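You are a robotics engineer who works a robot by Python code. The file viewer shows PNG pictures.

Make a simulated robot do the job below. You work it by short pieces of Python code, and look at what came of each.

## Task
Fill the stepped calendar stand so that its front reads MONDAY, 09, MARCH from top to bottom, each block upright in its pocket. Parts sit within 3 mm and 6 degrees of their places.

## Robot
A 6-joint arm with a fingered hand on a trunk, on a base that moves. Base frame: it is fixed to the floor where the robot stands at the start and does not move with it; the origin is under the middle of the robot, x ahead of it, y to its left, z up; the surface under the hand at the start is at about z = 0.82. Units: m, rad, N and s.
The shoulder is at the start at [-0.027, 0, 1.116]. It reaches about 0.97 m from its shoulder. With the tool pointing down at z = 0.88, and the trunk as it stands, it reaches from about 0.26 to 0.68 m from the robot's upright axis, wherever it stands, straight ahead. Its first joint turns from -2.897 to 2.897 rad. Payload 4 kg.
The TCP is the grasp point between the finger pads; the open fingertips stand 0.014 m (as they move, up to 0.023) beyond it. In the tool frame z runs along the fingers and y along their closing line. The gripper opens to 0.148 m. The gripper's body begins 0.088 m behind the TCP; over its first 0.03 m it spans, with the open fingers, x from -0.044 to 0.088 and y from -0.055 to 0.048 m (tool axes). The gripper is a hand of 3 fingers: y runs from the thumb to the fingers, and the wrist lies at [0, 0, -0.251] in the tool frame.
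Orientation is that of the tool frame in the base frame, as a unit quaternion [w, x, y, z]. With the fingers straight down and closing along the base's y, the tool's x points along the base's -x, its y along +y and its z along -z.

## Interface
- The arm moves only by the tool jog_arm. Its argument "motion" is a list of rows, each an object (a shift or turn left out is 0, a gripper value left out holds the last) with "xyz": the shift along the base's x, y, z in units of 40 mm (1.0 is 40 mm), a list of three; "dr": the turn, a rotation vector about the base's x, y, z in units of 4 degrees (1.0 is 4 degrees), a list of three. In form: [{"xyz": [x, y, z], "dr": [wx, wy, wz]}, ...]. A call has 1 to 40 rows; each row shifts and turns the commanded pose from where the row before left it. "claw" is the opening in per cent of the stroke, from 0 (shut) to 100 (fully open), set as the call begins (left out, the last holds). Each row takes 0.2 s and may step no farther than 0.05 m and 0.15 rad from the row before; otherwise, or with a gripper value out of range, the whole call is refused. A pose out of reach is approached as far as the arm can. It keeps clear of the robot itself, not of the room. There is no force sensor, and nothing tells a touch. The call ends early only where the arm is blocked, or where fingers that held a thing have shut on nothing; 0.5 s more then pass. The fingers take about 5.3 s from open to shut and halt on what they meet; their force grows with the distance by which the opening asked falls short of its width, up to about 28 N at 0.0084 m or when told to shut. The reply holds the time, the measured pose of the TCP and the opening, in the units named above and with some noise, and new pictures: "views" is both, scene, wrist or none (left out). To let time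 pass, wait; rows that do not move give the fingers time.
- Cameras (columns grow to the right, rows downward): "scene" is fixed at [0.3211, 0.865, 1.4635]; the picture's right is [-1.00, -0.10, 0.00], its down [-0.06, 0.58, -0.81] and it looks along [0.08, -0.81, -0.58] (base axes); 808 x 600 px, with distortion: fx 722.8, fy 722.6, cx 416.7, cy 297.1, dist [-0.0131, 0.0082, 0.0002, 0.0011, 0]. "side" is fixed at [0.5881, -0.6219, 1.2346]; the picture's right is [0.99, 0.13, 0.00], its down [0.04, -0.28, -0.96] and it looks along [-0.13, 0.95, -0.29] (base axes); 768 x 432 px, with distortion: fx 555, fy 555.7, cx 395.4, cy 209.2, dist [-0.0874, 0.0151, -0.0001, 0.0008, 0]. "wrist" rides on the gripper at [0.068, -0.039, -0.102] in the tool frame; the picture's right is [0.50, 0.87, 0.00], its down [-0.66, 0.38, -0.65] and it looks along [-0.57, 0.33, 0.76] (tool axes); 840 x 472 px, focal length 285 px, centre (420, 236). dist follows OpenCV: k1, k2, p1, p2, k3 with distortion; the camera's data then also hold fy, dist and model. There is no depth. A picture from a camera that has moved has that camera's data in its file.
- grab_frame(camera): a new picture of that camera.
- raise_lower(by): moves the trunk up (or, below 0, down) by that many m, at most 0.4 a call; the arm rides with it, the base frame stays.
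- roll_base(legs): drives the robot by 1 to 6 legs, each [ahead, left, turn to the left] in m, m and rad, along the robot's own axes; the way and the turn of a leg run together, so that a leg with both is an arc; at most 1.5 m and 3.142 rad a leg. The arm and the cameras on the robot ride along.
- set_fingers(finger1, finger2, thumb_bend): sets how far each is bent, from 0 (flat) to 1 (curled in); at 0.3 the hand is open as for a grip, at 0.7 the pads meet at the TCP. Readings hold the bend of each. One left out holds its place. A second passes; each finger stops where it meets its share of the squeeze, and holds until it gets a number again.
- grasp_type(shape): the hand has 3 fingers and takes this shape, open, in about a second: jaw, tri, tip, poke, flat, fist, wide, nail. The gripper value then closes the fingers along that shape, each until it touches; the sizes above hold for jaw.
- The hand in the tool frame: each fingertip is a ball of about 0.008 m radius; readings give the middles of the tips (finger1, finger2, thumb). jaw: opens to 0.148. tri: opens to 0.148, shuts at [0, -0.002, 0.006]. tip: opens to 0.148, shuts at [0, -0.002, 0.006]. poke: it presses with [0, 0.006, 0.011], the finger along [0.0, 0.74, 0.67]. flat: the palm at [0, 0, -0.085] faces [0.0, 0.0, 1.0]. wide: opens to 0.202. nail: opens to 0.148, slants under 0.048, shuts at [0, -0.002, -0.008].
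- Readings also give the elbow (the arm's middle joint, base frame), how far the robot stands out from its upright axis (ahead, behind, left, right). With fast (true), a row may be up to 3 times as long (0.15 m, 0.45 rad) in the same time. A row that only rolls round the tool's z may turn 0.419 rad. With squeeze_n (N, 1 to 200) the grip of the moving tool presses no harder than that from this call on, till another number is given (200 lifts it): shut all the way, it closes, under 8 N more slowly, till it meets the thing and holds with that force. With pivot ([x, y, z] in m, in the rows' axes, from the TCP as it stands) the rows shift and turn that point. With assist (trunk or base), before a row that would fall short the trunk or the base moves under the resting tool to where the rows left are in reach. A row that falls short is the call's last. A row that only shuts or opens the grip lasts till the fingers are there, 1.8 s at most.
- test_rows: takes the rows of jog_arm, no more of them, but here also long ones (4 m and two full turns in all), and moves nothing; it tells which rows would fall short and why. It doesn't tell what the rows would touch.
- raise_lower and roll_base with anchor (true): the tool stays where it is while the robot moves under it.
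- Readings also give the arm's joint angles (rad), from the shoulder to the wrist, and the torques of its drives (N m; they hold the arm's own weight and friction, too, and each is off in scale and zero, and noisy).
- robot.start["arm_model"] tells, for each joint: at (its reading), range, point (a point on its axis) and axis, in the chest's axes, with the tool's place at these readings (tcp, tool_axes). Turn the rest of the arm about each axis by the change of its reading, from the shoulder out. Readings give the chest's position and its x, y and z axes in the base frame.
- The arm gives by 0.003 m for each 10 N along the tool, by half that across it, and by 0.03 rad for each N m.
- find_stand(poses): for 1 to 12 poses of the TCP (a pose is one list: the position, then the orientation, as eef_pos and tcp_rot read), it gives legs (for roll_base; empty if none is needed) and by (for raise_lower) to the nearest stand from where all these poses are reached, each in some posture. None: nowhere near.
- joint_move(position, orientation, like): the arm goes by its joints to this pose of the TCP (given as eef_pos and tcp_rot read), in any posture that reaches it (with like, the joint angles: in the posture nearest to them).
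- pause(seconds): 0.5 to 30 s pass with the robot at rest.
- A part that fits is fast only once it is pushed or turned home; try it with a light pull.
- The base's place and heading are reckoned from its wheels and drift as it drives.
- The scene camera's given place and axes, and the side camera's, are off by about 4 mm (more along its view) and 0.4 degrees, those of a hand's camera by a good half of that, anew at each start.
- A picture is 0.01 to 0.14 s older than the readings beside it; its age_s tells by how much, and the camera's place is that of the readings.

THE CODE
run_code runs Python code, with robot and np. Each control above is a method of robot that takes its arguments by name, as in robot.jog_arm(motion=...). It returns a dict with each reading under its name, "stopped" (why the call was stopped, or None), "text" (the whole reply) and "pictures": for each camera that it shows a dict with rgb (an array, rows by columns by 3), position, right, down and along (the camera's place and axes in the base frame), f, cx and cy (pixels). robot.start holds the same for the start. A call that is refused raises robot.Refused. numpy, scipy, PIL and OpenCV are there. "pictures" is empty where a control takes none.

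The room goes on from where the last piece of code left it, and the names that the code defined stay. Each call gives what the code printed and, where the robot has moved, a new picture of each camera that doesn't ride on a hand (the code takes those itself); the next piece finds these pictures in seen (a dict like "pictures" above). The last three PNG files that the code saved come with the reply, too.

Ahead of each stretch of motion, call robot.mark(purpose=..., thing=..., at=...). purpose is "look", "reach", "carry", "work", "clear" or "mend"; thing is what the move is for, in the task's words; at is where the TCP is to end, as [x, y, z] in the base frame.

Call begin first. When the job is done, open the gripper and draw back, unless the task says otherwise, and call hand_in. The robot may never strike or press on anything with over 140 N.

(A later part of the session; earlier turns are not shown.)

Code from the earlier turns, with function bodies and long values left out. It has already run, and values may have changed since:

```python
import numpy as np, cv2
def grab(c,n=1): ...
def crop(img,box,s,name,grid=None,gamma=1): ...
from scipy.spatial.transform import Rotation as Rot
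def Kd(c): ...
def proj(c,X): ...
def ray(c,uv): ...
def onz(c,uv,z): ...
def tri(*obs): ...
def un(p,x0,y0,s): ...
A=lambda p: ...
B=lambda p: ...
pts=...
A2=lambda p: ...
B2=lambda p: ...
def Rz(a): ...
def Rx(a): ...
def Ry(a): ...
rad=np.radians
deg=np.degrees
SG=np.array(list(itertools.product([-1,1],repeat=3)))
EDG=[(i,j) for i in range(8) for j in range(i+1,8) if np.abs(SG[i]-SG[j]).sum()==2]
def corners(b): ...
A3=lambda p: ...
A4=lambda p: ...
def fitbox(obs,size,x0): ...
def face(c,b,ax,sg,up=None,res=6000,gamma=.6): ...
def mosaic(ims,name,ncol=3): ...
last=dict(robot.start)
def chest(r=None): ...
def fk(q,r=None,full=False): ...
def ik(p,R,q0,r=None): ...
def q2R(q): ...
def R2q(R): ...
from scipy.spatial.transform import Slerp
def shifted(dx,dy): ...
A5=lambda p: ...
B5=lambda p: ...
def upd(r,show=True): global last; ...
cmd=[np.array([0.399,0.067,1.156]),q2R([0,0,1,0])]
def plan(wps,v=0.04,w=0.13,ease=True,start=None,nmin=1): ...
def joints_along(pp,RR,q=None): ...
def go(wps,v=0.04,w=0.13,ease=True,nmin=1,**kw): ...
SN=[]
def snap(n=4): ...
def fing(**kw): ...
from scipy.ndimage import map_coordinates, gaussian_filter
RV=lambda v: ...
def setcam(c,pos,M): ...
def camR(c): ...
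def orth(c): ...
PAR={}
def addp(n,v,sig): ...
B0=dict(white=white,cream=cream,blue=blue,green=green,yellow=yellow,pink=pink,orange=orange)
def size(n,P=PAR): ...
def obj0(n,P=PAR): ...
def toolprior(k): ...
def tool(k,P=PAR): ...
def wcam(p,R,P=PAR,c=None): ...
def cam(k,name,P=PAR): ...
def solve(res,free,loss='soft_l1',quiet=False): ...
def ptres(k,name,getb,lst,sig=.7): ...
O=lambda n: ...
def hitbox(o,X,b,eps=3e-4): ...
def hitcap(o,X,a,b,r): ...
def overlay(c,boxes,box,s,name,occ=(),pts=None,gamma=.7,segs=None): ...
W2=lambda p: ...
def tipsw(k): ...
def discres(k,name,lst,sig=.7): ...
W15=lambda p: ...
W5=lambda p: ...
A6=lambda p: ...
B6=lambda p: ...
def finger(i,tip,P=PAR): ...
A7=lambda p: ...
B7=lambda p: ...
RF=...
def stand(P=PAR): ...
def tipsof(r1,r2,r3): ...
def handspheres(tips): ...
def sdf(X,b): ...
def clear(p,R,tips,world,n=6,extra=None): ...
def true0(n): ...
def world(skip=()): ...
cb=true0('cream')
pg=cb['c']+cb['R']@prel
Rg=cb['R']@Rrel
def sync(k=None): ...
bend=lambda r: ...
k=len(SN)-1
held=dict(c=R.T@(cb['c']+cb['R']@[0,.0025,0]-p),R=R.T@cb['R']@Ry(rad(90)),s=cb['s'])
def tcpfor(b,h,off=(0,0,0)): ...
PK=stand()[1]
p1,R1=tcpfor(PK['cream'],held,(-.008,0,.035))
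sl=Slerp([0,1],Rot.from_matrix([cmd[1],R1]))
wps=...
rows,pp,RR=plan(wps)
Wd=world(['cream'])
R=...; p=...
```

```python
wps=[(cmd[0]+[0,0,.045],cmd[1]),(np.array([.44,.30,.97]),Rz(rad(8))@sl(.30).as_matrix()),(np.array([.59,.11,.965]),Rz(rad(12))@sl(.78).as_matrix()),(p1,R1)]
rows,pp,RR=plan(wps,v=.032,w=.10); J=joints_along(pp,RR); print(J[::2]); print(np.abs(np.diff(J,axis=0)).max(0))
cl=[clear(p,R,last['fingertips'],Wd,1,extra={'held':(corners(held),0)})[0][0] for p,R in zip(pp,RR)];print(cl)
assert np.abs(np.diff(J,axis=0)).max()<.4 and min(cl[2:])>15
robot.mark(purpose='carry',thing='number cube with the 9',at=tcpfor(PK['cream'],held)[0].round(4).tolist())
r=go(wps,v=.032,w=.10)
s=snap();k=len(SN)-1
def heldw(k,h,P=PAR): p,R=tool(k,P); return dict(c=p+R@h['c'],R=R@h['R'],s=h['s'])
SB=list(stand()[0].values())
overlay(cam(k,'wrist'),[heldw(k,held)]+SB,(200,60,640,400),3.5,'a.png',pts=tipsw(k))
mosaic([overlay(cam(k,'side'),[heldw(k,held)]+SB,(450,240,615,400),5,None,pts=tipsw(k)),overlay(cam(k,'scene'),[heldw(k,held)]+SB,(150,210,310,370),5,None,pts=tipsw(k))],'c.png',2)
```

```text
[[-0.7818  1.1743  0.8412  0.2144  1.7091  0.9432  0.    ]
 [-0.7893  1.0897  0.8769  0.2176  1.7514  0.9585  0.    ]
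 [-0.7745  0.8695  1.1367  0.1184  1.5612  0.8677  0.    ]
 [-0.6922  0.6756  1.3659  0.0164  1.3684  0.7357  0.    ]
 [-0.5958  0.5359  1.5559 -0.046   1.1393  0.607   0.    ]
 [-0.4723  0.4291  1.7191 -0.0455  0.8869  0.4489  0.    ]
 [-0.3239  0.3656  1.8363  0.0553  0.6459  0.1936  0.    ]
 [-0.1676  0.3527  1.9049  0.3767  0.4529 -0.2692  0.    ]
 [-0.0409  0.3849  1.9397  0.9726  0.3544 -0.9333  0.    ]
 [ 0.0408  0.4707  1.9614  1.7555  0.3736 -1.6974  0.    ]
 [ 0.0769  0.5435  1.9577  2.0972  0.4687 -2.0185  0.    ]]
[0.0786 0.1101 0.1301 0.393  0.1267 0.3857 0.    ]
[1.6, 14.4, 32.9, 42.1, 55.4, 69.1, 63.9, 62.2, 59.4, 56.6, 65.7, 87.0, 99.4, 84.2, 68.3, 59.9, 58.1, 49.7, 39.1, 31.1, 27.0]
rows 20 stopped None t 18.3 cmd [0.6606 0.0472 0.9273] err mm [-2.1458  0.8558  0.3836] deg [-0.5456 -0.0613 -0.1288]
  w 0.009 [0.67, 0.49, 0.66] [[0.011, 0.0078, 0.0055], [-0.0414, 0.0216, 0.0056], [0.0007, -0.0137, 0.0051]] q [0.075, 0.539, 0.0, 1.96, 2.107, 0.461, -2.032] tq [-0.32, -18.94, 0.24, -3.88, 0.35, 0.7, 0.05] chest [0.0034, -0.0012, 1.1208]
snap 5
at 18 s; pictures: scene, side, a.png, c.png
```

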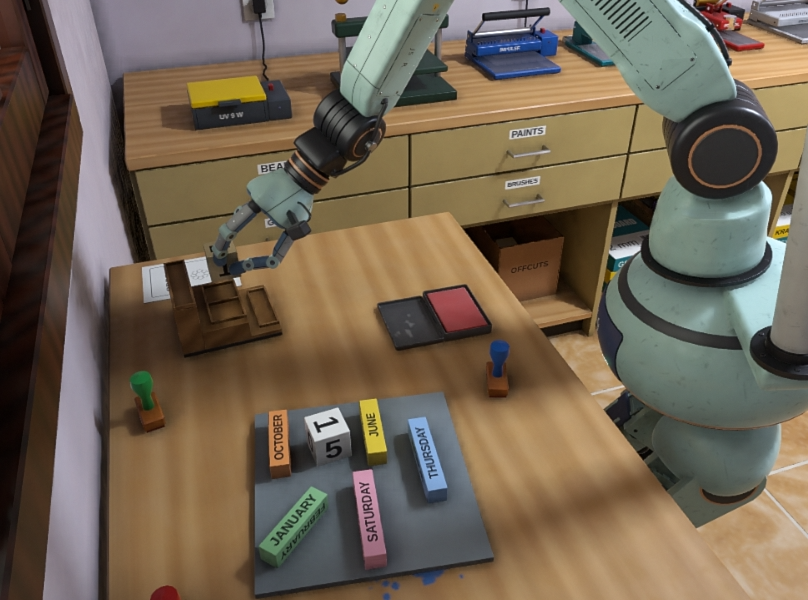

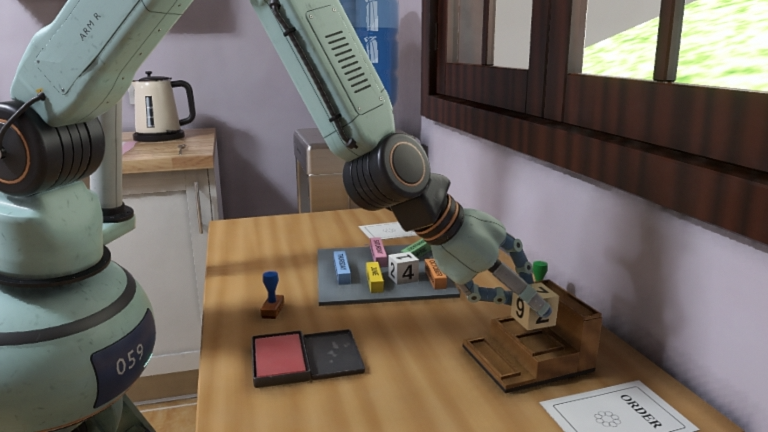

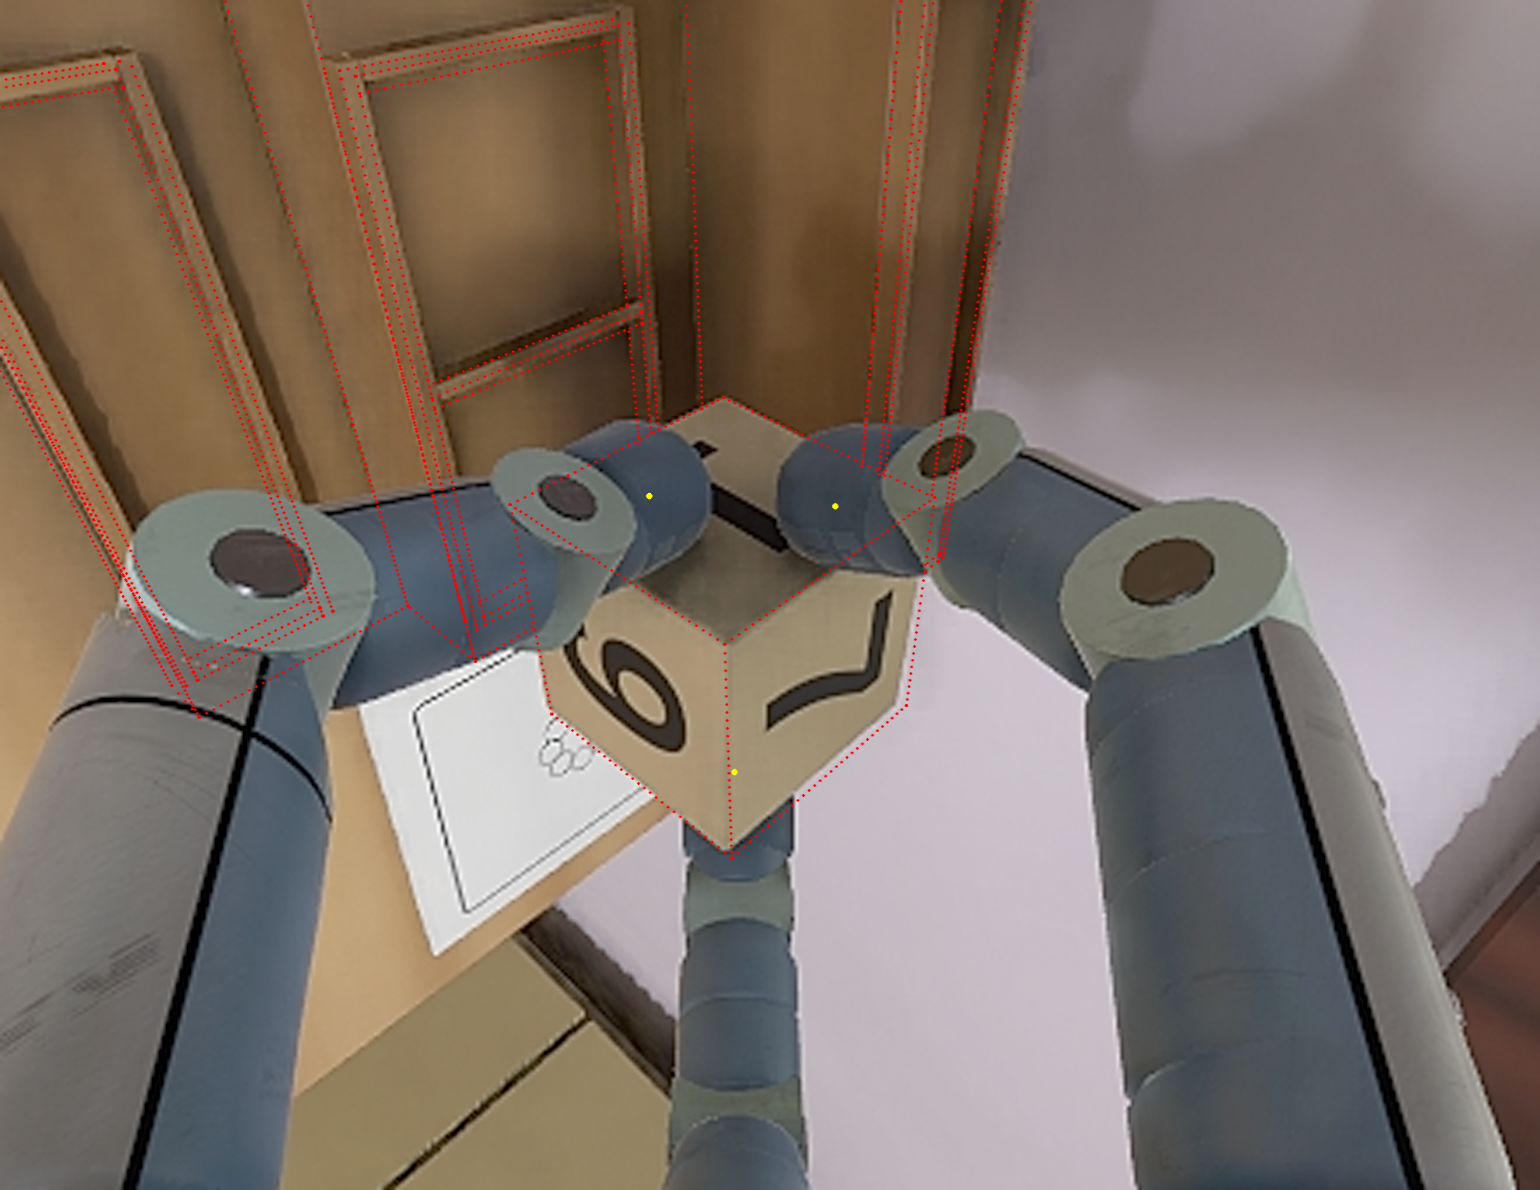

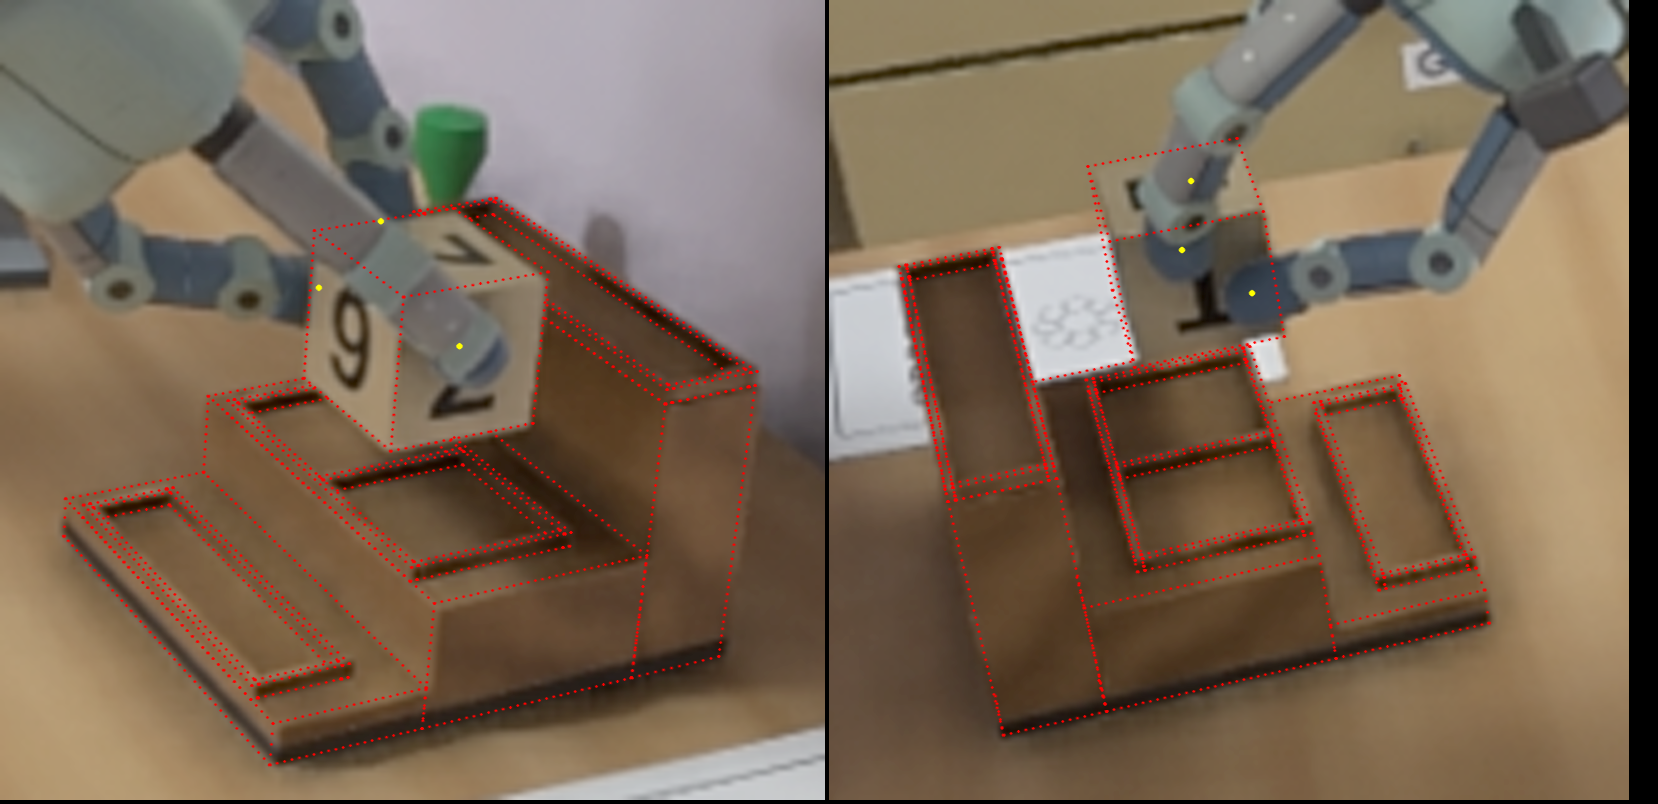

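```python
crop(SN[5]['wrist']['rgb'],(140,0,530,230),4.4,'a.png',gamma=.8)
crop(SN[5]['side']['rgb'],(495,270,585,370),11,'b.png',gamma=.6)
crop(SN[5]['scene']['rgb'],(190,225,290,335),10,'c.png',gamma=.6)
```

```text
at 18 s; pictures: a.png, b.png, c.png
```

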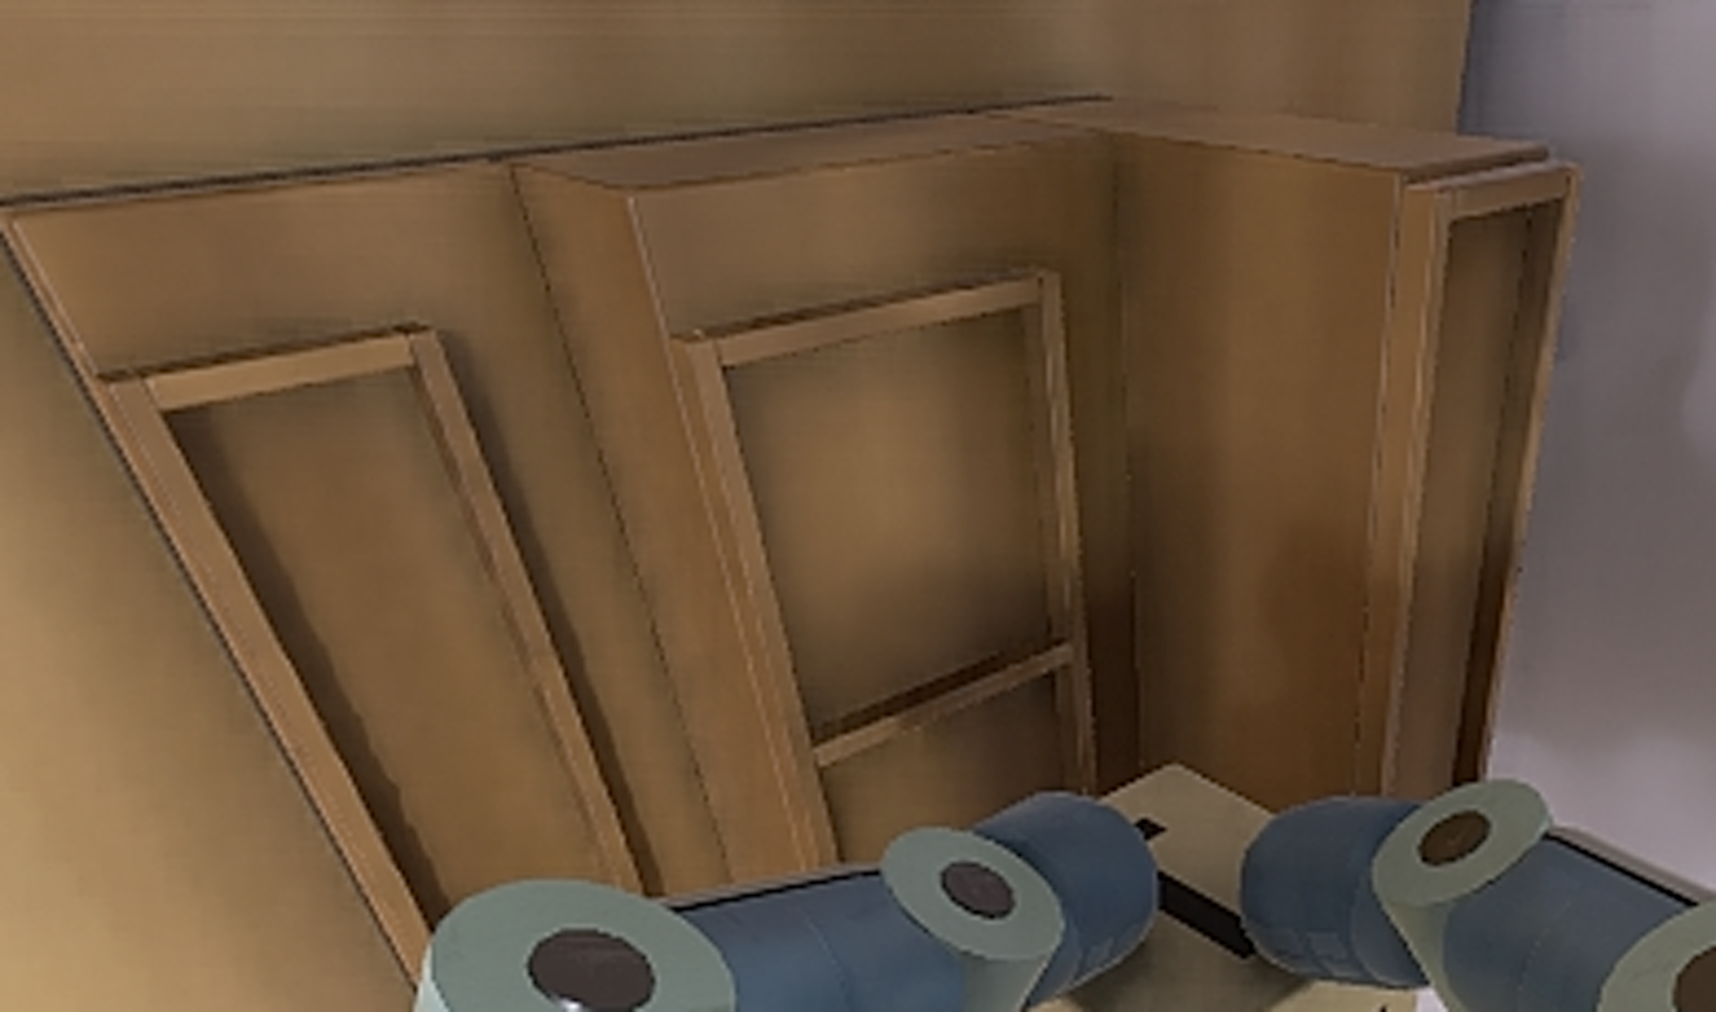

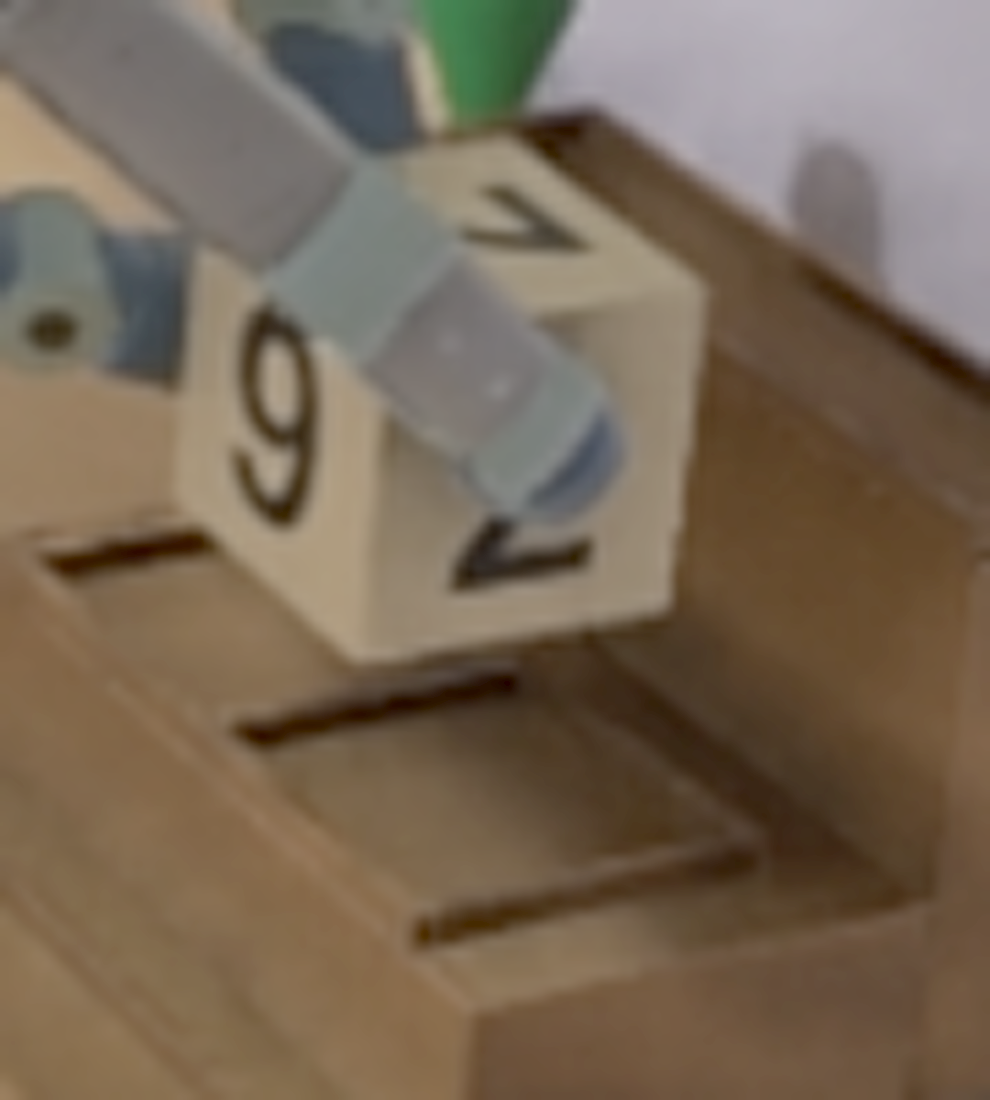

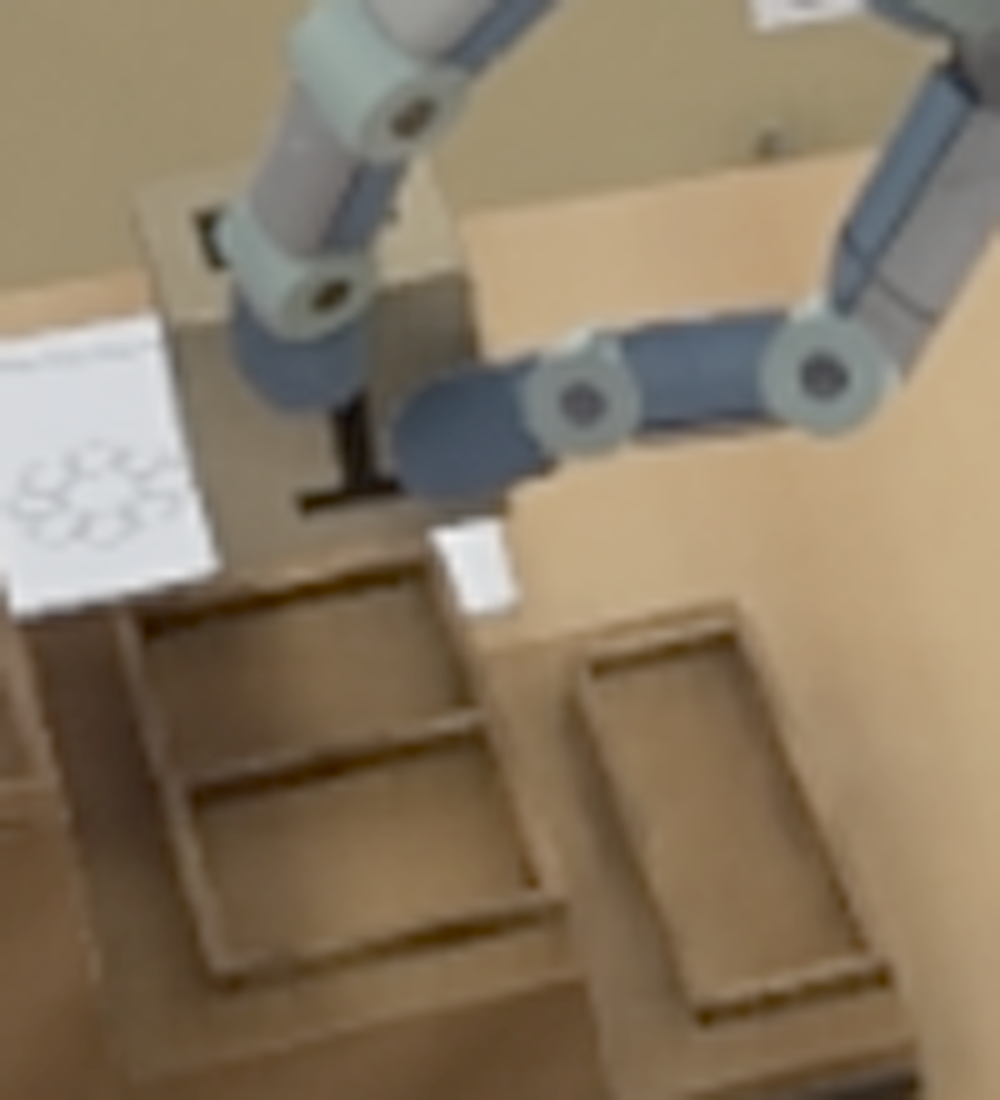

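```python
addp('ss',[.012,.0365,.080,.004,.044,.108,.003,.001,.002,.0595],[.002,.002,.002,.001,.002,.002,.0007,.0007,.0007,.001])
def stand(P=PAR):
    x,y,z,a=P['st'];h1,h2,h3,lip,x2,x3,w,g,dv,Wd=P['ss'];R=Rz(a);o=np.array([x,y,z]);Bx={};PK={}
    def bx(n,x0,x1,y0,y1,z0,z1): Bx[n]=dict(c=o+R@np.array([x0+x1,y0+y1,z0+z1])/2,R=R,s=np.array([x1-x0,y1-y0,z1-z0]))
    x4=x3+.022+2*(g+w)
    bx('s1',0,x2,-Wd,Wd,0,h1);bx('s2',x2,x3,-Wd,Wd,0,h2);bx('s3',x3,x4,-Wd,Wd,0,h3)
    for n,x0,d,L,h in(('low',0,.022+2*g,.044+g,h1),('mid',x2,.042+2*g,.042+2*g+dv/2,h2),('top',x3,.022+2*g,.055+g,h3)):
        bx(n+'F',x0,x0+w,-L-w,L+w,h,h+lip);bx(n+'B',x0+w+d,x0+2*w+d,-L-w,L+w,h,h+lip)
        bx(n+'L',x0+w,x0+w+d,L,L+w,h,h+lip);bx(n+'R',x0+w,x0+w+d,-L-w,-L,h,h+lip)
        if n=='mid':
            bx('midD',x0+w,x0+w+d,-dv/2,dv/2,h,h+lip)
            for nm,sg in(('white',1),('cream',-1)): PK[nm]=dict(c=o+R@np.array([x0+w+d/2,sg*(d/2+dv/2),h+.021]),R=R,s=np.array([.042]*3))
        else: PK['green' if n=='low' else 'blue']=dict(c=o+R@np.array([x0+w+d/2,0,h+.011]),R=R,s=np.array([.022,2*(L-g),.022]))
    return Bx,PK
def stres(k,name,lst,sig=.7):
    tool(k)
    def g(P):
        Bx=stand(P)[0]; X=[Bx[n]['c']+Bx[n]['R']@(np.array(s)*Bx[n]['s']/2) for n,s,u in lst]
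        return ((proj(cam(k,name,P),X)-np.array([u for n,s,u in lst]))/sig).ravel()
    return g
W44=lambda p:un(p,140,0,4.4)
RS=[stres(5,'wrist',[(n,s,W44(u)) for n,s,u in [('midF',(-1,1,1),(698,343)),('midL',(-1,-1,1),(722,367)),('midL',(1,-1,1),(1042,302)),('midB',(1,1,1),(1059,274)),('midF',(-1,1,-1),(675,338)),('midB',(1,1,-1),(1036,267)),
('midD',(-1,1,1),(814,748)),('midD',(-1,-1,1),(819,768)),('midD',(1,1,1),(1069,642)),('midD',(1,-1,1),(1071,662)),
('lowL',(-1,-1,1),(161,411)),('lowL',(1,-1,1),(417,364)),('lowB',(1,1,1),(435,331)),('lowF',(-1,1,-1),(101,374)),
('topL',(-1,-1,1),(1450,220)),('topL',(1,-1,1),(1562,197)),('topB',(1,1,1),(1579,169)),('topF',(-1,1,1),(1440,193)),
('s2',(-1,1,1),(630,188)),('s3',(-1,1,1),(1397,173)),('s1',(-1,1,1),(10,215)),('s1',(1,1,1),(510,165)),('s2',(1,1,1),(1113,132))]],.6)]
nm={'top +y back':('topB',(1,1,1)),'top +y front':('topF',(-1,1,1)),'top -y back':('topB',(1,-1,1)),'top -y front':('topF',(-1,-1,1)),'mid +y back':('midB',(1,1,1)),'mid +y front':('midF',(-1,1,1)),'mid -y back':('midB',(1,-1,1)),'mid -y front':('midF',(-1,-1,1)),'low +y back':('lowB',(1,1,1)),'low +y front':('lowF',(-1,1,1)),'low -y back':('lowB',(1,-1,1)),'low -y front':('lowF',(-1,-1,1)),'base +y front':('s1',(-1,1,-1)),'step2 +y front':('s2',(-1,1,1))}
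RS+=[stres(0,'scene',[nm[k]+(A(a),) for k,(a,b) in pts.items()]+[('s3',(1,1,-1),A((274,900)))],.7),stres(0,'side',[nm[k]+(B(b),) for k,(a,b) in pts.items()]+[('s2',(-1,-1,1),B((703,738))),('s2',(1,-1,1),B((1035,652))),('s1',(-1,-1,1),B((445,927))),('s1',(-1,-1,-1),B((443,982))),('s3',(1,-1,-1),B((1160,805)))],.7)]
# held things: pose in the tool frame
HB={}
def newheld(n,h,sp=.002,sr=.04): HB[n]=dict(h); addp(n,np.zeros(6),[sp]*3+[sr]*3)
def hget(n,P=PAR): h=HB[n]; return dict(c=h['c']+P[n][:3],R=RV(P[n][3:])@h['R'],s=h['s'])
def Hh(k,n): return lambda P:heldw(k,hget(n,P),P)
def handocc(k,o,X,m=.0025):
    p,R=tool(k); out=np.zeros(len(X),bool); d=X-o;L=np.linalg.norm(d,axis=1);d=d/L[:,None]
    for nme,(C,r) in handspheres(SN[k]['last']['fingertips']).items():
        if nme in('cam',) and np.linalg.norm(o-p)<.2: continue
        for c in p+C@R.T-o:
            s=np.clip(d@c,0,L); out|=np.linalg.norm(c-s[:,None]*d,axis=1)<r+m
    return out
def edgeres(k,name,getb,occ=(),w=3,sig=.5,step=4,rr=.001,thr=2.5,skip=None):
    c=cam(k,name);b=getb(PAR);img=c['rgb'].astype(float);o=c['position'];Lc=[];N=[];U=[]
    ol=(o-b['c'])@b['R']
    for i,j in EDG:
        ax=int(np.argmax(np.abs(SG[i]-SG[j]))); oth=[a for a in range(3) if a!=ax]
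        vis=[SG[i][a]*ol[a]>b['s'][a]/2 for a in oth]
        if not any(vis): continue
        if skip and skip(SG[i]*(np.arange(3)!=ax),all(vis)): continue
        a0,a1=SG[i]*b['s']/2,SG[j]*b['s']/2
        inn=np.zeros(3);inn[oth]=-SG[i][oth]*rr
        if all(vis): off=inn*(1-.707)
        else:
            v=(a0+a1)/2-ol; nn=np.cross(v,np.eye(3)[ax]);nn/=np.linalg.norm(nn); nn*=np.sign(-nn@inn) if rr else 0; off=inn+nn*rr
        uv=proj(c,b['c']+np.array([a0,a1])@b['R'].T);Lp=np.linalg.norm(uv[1]-uv[0]);n=int(min(Lp/step,25))
        if n<1: continue
        t=(uv[1]-uv[0])/Lp;nr=np.array([-t[1],t[0]]); f=(np.arange(n)+.5)/n*.84+.08
        Xl=a0+f[:,None]*(a1-a0)+off;X=b['c']+Xl@b['R'].T;ok=~handocc(k,o,X)&((X-o)@c['along']>.01)
        for bb in occ: ok&=~hitbox(o,X,bb,eps=bb.get('eps',-.0004))
        u0=proj(c,X);ok&=(u0>w+4).all(1)&(u0<np.array(img.shape[1::-1])-w-5).all(1)
        ss=np.arange(-w-.5,w+.51,.25)
        for xl,u in zip(Xl[ok],u0[ok]):
            G=u+ss[:,None,None]*nr+np.linspace(-step/2,step/2,5)[None,:,None]*t
            pr=np.stack([map_coordinates(img[...,ch],[G[...,1],G[...,0]],order=1).mean(1) for ch in range(3)],1)
            g=np.linalg.norm(pr[4:]-pr[:-4],axis=1)/1.73;sm=ss[2:-2];m=int(np.argmax(g*np.exp(-.5*(sm/w)**2)))
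            if g[m]<thr or m<2 or m>len(g)-3: continue
            lo,hi=max(m-4,0),m+5;ww=np.clip(g[lo:hi]-.6*g[m],0,None)
            Lc.append(xl);N.append(nr);U.append(u+nr*(ww@sm[lo:hi])/ww.sum())
    Lc,N,U=np.array(Lc).reshape(-1,3),np.array(N).reshape(-1,2),np.array(U).reshape(-1,2)
    def g(P):
        if not len(Lc): return np.zeros(0)
        b=getb(P); return ((proj(cam(k,name,P),b['c']+Lc@b['R'].T)-U)*N).sum(1)/sig
    g.U=U; return g
rms=lambda L:[(len(g(PAR)),round(float(np.sqrt(np.mean(g(PAR)**2))),2) if len(g(PAR)) else 0) for g in L]
newheld('h5',held)
RF+=[discres(5,'scene',[(2,1,un((822,376),190,225,10)),(2,2,un((581,402),190,225,10)),(0,1,un((413,118),190,225,10)),(0,2,un((328,295),190,225,10))],1.5)]
for it in range(2):
    RB=[edgeres(k,nme,(lambda P,n=n:dict(obj0(n,P),s=np.round(size(n)+.0007,3))),occ=[true0(m) for m in B0 if m!=n],sig=1.,step=6,w=2) for k,nme in((0,'scene'),(0,'side'),(0,'wrist'),(2,'wrist'),(3,'wrist')) for n in B0]
    RH=[edgeres(5,nme,Hh(5,'h5'),sig=.7) for nme in('wrist','side','scene')]
    solve(RB+RF+RS+RH,['scene','side','mount','dim','t0','t2','t3','t5','st','ss','h5']+list(B0),loss='cauchy',quiet=it==0)
print(rms(RB),rms(RS),rms(RH))
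def rel(b,pk): return 'offset mm',pk['R'].T@(b['c']-pk['c'])*1e3,'deg',deg(Rot.from_matrix(pk['R'].T@b['R']).as_rotvec())
PK=stand()[1];print(*rel(Hh(5,'h5')(PAR),PK['cream']))
SB=list(stand()[0].values());k=5
overlay(cam(k,'wrist'),[Hh(5,'h5')(PAR)]+SB,(140,0,540,320),4,'a.png')
overlay(cam(k,'side'),[Hh(5,'h5')(PAR)]+SB,(450,270,615,400),8,'b.png')
```

```text
scene [ 0.0025 -0.0066 -0.0152  0.0008 -0.0026  0.0043] +- [0.0013 0.0015 0.0011 0.0017 0.0015 0.0013]
side [-0.0008 -0.0035 -0.008   0.0054  0.0025  0.0018] +- [0.0014 0.0015 0.0013 0.0017 0.0015 0.0015]
mount [ 0.0022  0.0035  0.0004 -0.0034 -0.0015  0.0007] +- [0.0002 0.0002 0.0002 0.0015 0.0017 0.0014]
dim [0.0422 0.0216 0.11   0.088  0.8249] +- [0.0014 0.0014 0.003  0.003  0.0008]
t0 [-0.0005 -0.0018  0.0021 -0.0012 -0.001  -0.0012] +- [0.0005 0.0006 0.0005 0.0018 0.0019 0.0018]
t2 [-0.0004  0.0017 -0.0003  0.0024 -0.0016 -0.0002] +- [0.0005 0.0005 0.0005 0.0017 0.0017 0.0017]
t3 [-0.0003  0.0018 -0.0012  0.     -0.0001  0.0039] +- [0.0005 0.0005 0.0005 0.0019 0.002  0.0017]
t5 [ 0.0013 -0.0015 -0.0009 -0.0001  0.0003 -0.0015] +- [0.0006 0.0006 0.0005 0.0021 0.0022 0.0021]
st [0.6167 0.0255 0.8214 0.4839] +- [0.0006 0.0006 0.0007 0.0024]
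ss [0.0106 0.0353 0.0794 0.005  0.0441 0.1081 0.0026 0.0007 0.0029 0.0599] +- [0.0006 0.0006 0.0006 0.0003 0.0002 0.0004 0.0001 0.0001 0.0002 0.0002]
h5 [ 0.0003 -0.0005  0.0001  0.0073  0.0107  0.0315] +- [0.0002 0.0002 0.0003 0.0035 0.0034 0.004 ]
white [0.4773 0.2907 0.512 ] +- [0.0005 0.0005 0.0043]
cream [0.3494 0.4014 0.3499] +- [0.0005 0.0005 0.0062]
blue [0.359  0.303  0.3063] +- [0.0005 0.0005 0.0039]
green [ 0.4897  0.4105 -0.4324] +- [0.0005 0.0005 0.0042]
yellow [0.4277 0.267  0.2782] +- [0.0005 0.0005 0.0036]
pink [0.4133 0.3911 0.2724] +- [0.0005 0.0005 0.0027]
orange [0.5349 0.2971 0.2785] +- [0.0005 0.0006 0.0071]
[(39, 0.35), (46, 0.52), (44, 0.36), (51, 0.46), (41, 0.69), (57, 0.6), (39, 0.56), (24, 0.51), (17, 0.68), (18, 0.84), (12, 0.42), (19, 0.63), (14, 0.56), (20, 0.57), (23, 0.29), (0, 0), (22, 0.54), (18, 0.53), (34, 0.35), (20, 0.44), (23, 0.29), (90, 0.43), (67, 0.54), (56, 0.46), (4, 0.63), (64, 0.59), (61, 0.61), (4, 0.36), (3, 0.14), (53, 0.56), (26, 0.48), (46, 0.92), (33, 0.53), (23, 0.48), (0, 0)] [(46, 0.89), (30, 0.75), (38, 0.53)] [(79, 0.46), (37, 0.74), (34, 1.28)]
offset mm [-10.6562   0.9045  36.421 ] deg [ 1.3733  0.2365 -1.2905]
at 18 s; pictures: a.png, b.png
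```

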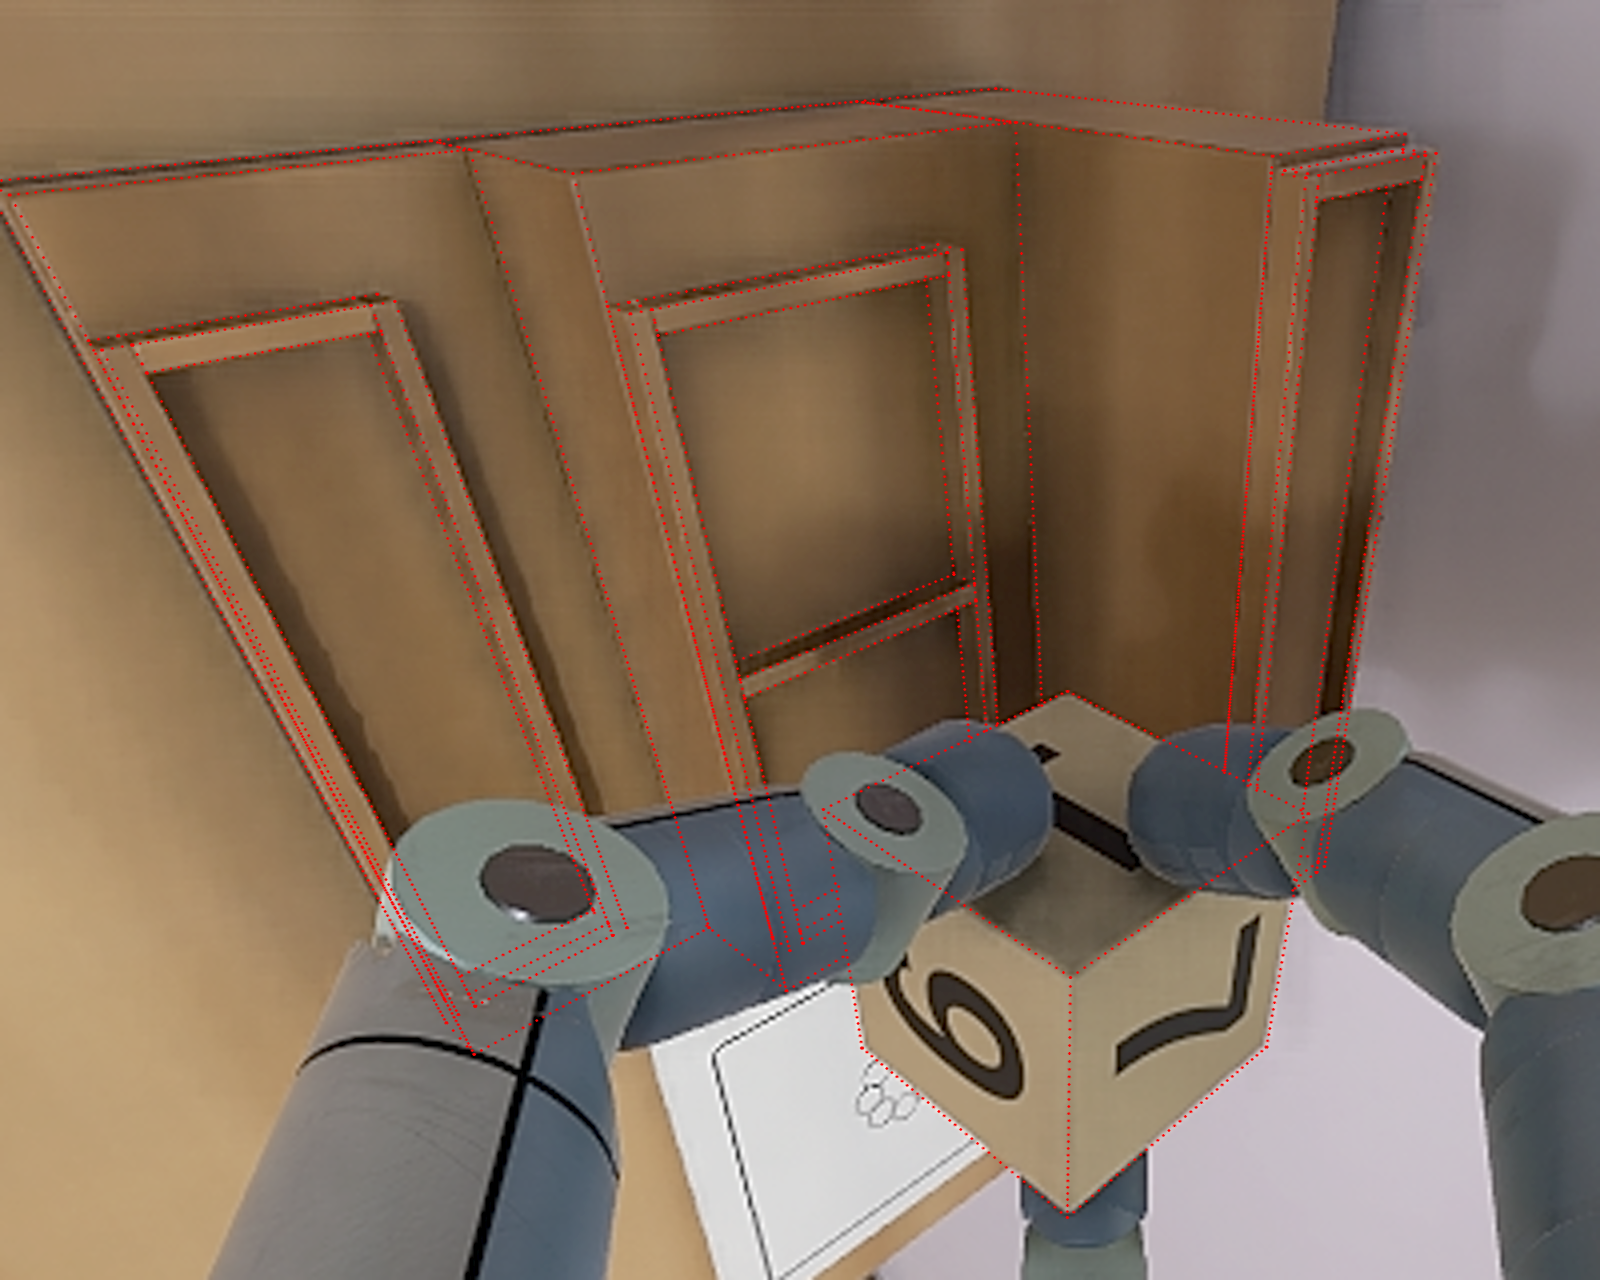

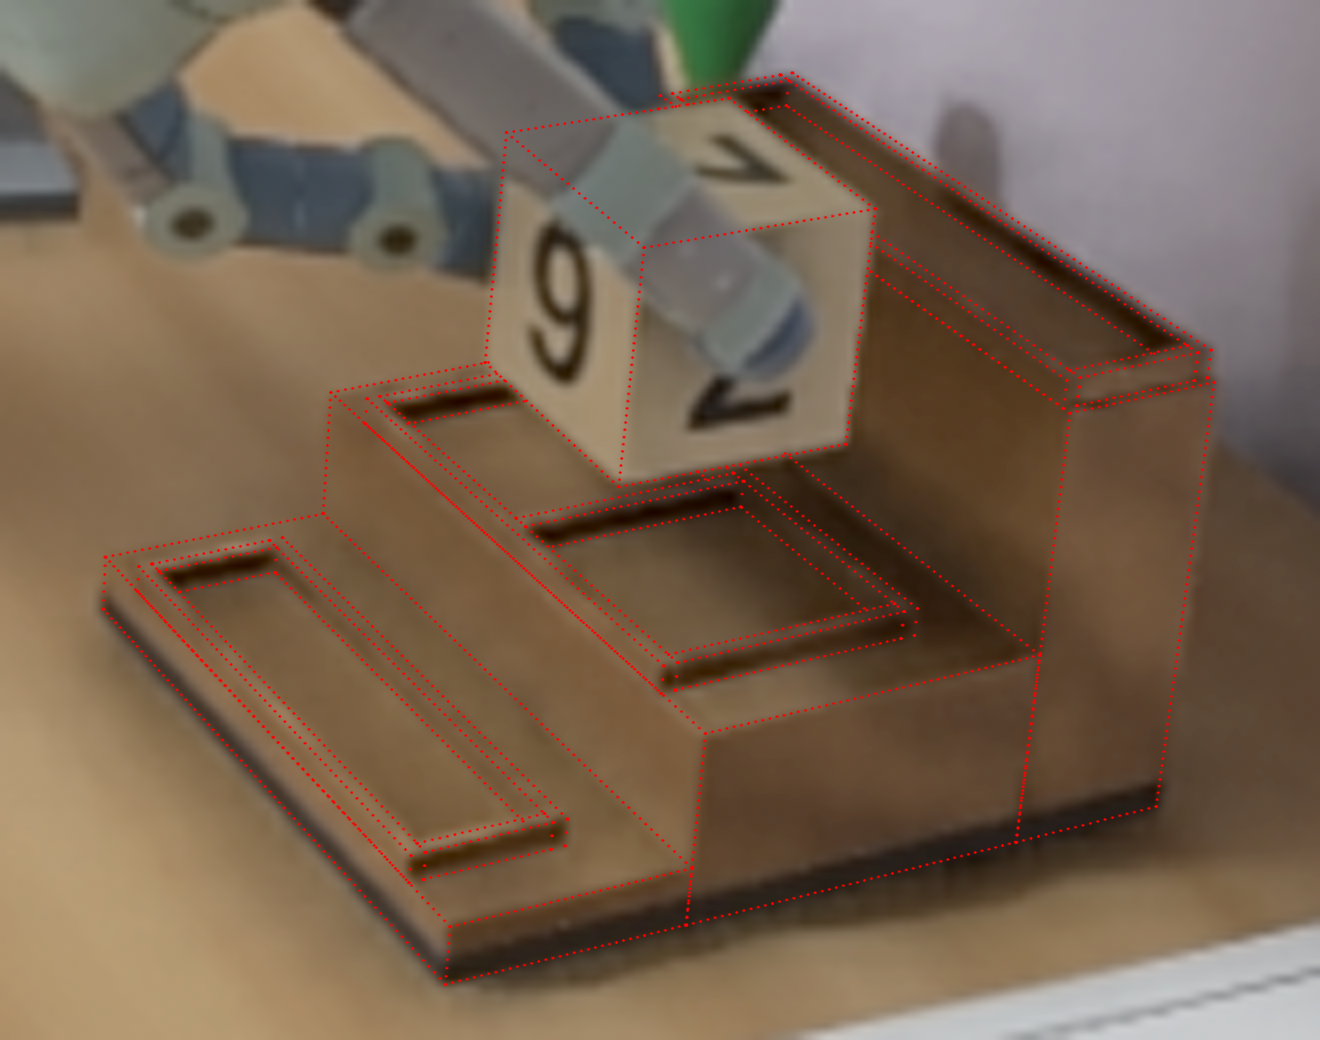

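```python
import inspect
addp('dim',[.0416,.0216,.109,.087,.8265],[.001,.001,.002,.002,.003])
def true0(n): return obj0(n)
def stand(P=PAR):
    x,y,z,a=P['st'];h1,h2,h3,lip,x2,x3,w,g,dv,Wd=P['ss'];R=Rz(a);o=np.array([x,y,z]);Bx={};PK={};cu,bw,L1,L2=P['dim'][:4]
    def bx(n,x0,x1,y0,y1,z0,z1): Bx[n]=dict(c=o+R@np.array([x0+x1,y0+y1,z0+z1])/2,R=R,s=np.array([x1-x0,y1-y0,z1-z0]))
    x4=x3+bw+2*(g+w)
    bx('s1',0,x2,-Wd,Wd,0,h1);bx('s2',x2,x3,-Wd,Wd,0,h2);bx('s3',x3,x4,-Wd,Wd,0,h3)
    for n,x0,d,L,h in(('low',0,bw+2*g,L2/2+g,h1),('mid',x2,cu+2*g,cu+2*g+dv/2,h2),('top',x3,bw+2*g,L1/2+g,h3)):
        bx(n+'F',x0,x0+w,-L-w,L+w,h,h+lip);bx(n+'B',x0+w+d,x0+2*w+d,-L-w,L+w,h,h+lip)
        bx(n+'L',x0+w,x0+w+d,L,L+w,h,h+lip);bx(n+'R',x0+w,x0+w+d,-L-w,-L,h,h+lip)
        if n=='mid':
            bx('midD',x0+w,x0+w+d,-dv/2,dv/2,h,h+lip)
            for nm,sg in(('white',1),('cream',-1)): PK[nm]=dict(c=o+R@np.array([x0+w+d/2,sg*(d/2+dv/2),h+cu/2]),R=R,s=np.array([cu]*3))
        else: PK['green' if n=='low' else 'blue']=dict(c=o+R@np.array([x0+w+d/2,0,h+bw/2]),R=R,s=np.array([bw,2*(L-g),bw]))
    return Bx,PK
def hget(n,P=PAR): h=HB[n]; return dict(c=h['c']+P[n][:3],R=RV(P[n][3:])@h['R'],s=size(h['n'],P),n=h['n'])
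HB['h5']['n']='cream'
def edgeres(k,name,getb,occ=(),w=3,sig=.5,step=4,rr=.0007,thr=2.5,skip=None):
    c=cam(k,name);b=getb(PAR);img=c['rgb'].astype(float);o=c['position'];Lc=[];N=[];U=[]
    ol=(o-b['c'])@b['R']; s0=b['s'].copy()
    for i,j in EDG:
        ax=int(np.argmax(np.abs(SG[i]-SG[j]))); oth=[a for a in range(3) if a!=ax]
        vis=[SG[i][a]*ol[a]>b['s'][a]/2 for a in oth]
        if not any(vis): continue
        if skip and skip(SG[i]*(np.arange(3)!=ax),all(vis)): continue
        a0,a1=SG[i]*b['s']/2,SG[j]*b['s']/2
        inn=np.zeros(3);inn[oth]=-SG[i][oth]*rr
        if all(vis): off=inn*(1-.707)
        else:
            v=(a0+a1)/2-ol; nn=np.cross(v,np.eye(3)[ax]);nn/=np.linalg.norm(nn); nn*=np.sign(-nn@inn) if rr else 0; off=inn+nn*rr
        uv=proj(c,b['c']+np.array([a0,a1])@b['R'].T);Lp=np.linalg.norm(uv[1]-uv[0]);n=int(min(Lp/step,25))
        if n<1: continue
        t=(uv[1]-uv[0])/Lp;nr=np.array([-t[1],t[0]]); f=(np.arange(n)+.5)/n*.84+.08
        Xl=a0+f[:,None]*(a1-a0)+off;X=b['c']+Xl@b['R'].T;ok=~handocc(k,o,X)&((X-o)@c['along']>.01)
        for bb in occ: ok&=~hitbox(o,X,bb,eps=bb.get('eps',-.0004))
        u0=proj(c,X);ok&=(u0>w+4).all(1)&(u0<np.array(img.shape[1::-1])-w-5).all(1)
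        ss=np.arange(-w-.5,w+.51,.25)
        for xl,u in zip(Xl[ok],u0[ok]):
            G=u+ss[:,None,None]*nr+np.linspace(-step/2,step/2,5)[None,:,None]*t
            pr=np.stack([map_coordinates(img[...,ch],[G[...,1],G[...,0]],order=1).mean(1) for ch in range(3)],1)
            g=np.linalg.norm(pr[4:]-pr[:-4],axis=1)/1.73;sm=ss[2:-2];m=int(np.argmax(g*np.exp(-.5*(sm/w)**2)))
            if g[m]<thr or m<2 or m>len(g)-3: continue
            lo,hi=max(m-4,0),m+5;ww=np.clip(g[lo:hi]-.6*g[m],0,None)
            Lc.append(xl);N.append(nr);U.append(u+nr*(ww@sm[lo:hi])/ww.sum())
    Lc,N,U=np.array(Lc).reshape(-1,3)/s0,np.array(N).reshape(-1,2),np.array(U).reshape(-1,2)
    def g(P):
        if not len(Lc): return np.zeros(0)
        b=getb(P); return ((proj(cam(k,name,P),b['c']+(Lc*b['s'])@b['R'].T)-U)*N).sum(1)/sig
    g.U=U; return g
for it in range(2):
    RB=[edgeres(k,nme,O(n),occ=[true0(m) for m in B0 if m!=n],sig=1.,step=6,w=2) for k,nme in((0,'scene'),(0,'side'),(0,'wrist'),(2,'wrist'),(3,'wrist')) for n in B0]
    RH=[edgeres(5,nme,Hh(5,'h5'),sig=.7) for nme in('wrist','side','scene')]
    solve(RB+RF+RS+RH,['scene','side','mount','dim','t0','t2','t3','t5','st','ss','h5']+list(B0),loss='cauchy',quiet=it==0)
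print(rms(RS),rms(RH))
PK=stand()[1];print(*rel(Hh(5,'h5')(PAR),PK['cream']))
```

```text
scene [ 0.0037 -0.0033 -0.0046 -0.0025  0.      0.0028] +- [0.0013 0.0014 0.0013 0.0016 0.0015 0.0013]
side [-0.0002  0.0014 -0.0003 -0.0013  0.0032  0.0025] +- [0.0014 0.0015 0.0015 0.0017 0.0015 0.0015]
mount [ 0.0021  0.0035  0.0009 -0.0004 -0.0008  0.0003] +- [0.0002 0.0002 0.0002 0.0015 0.0016 0.0014]
dim [0.0417 0.0217 0.1095 0.0873 0.8284] +- [0.0001 0.0001 0.0003 0.0002 0.0006]
t0 [-0.0003  0.0007 -0.      0.0009 -0.0008 -0.0007] +- [0.0005 0.0007 0.0005 0.0018 0.0018 0.0018]
t2 [-0.0003  0.0001  0.0003  0.0019  0.0002 -0.0016] +- [0.0005 0.0005 0.0005 0.0017 0.0016 0.0017]
t3 [ 0.0007 -0.0004 -0.0004 -0.0023  0.0009  0.0033] +- [0.0005 0.0005 0.0005 0.002  0.002  0.0017]
t5 [ 0.     -0.0003 -0.0002  0.0001 -0.0007 -0.001 ] +- [0.0006 0.0006 0.0005 0.0021 0.0022 0.0021]
st [0.6153 0.0268 0.8235 0.482 ] +- [0.0006 0.0007 0.0008 0.0025]
ss [0.0104 0.0349 0.0786 0.0049 0.0437 0.1071 0.0026 0.0007 0.0029 0.0595] +- [0.0006 0.0005 0.0006 0.0003 0.0002 0.0004 0.0001 0.0001 0.0003 0.0002]
h5 [ 0.0003 -0.0007 -0.0003  0.0075  0.0082  0.0316] +- [0.0003 0.0002 0.0003 0.0035 0.0034 0.004 ]
white [0.4766 0.2917 0.5088] +- [0.0005 0.0005 0.0034]
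cream [0.3511 0.4008 0.3446] +- [0.0005 0.0005 0.0061]
blue [0.3605 0.3035 0.3069] +- [0.0005 0.0005 0.0039]
green [ 0.4888  0.4089 -0.424 ] +- [0.0005 0.0005 0.0044]
yellow [0.428  0.2682 0.2768] +- [0.0005 0.0005 0.0035]
pink [0.4139 0.3905 0.2765] +- [0.0005 0.0005 0.0028]
orange [0.5336 0.2979 0.2819] +- [0.0005 0.0006 0.0046]
[(46, 0.85), (30, 0.75), (38, 0.49)] [(78, 0.46), (37, 0.63), (33, 1.18)]
offset mm [-10.4061   0.8587  35.8517] deg [ 1.2766  0.2591 -1.2352]
at 18 s; pictures: none, as the robot has not moved
```

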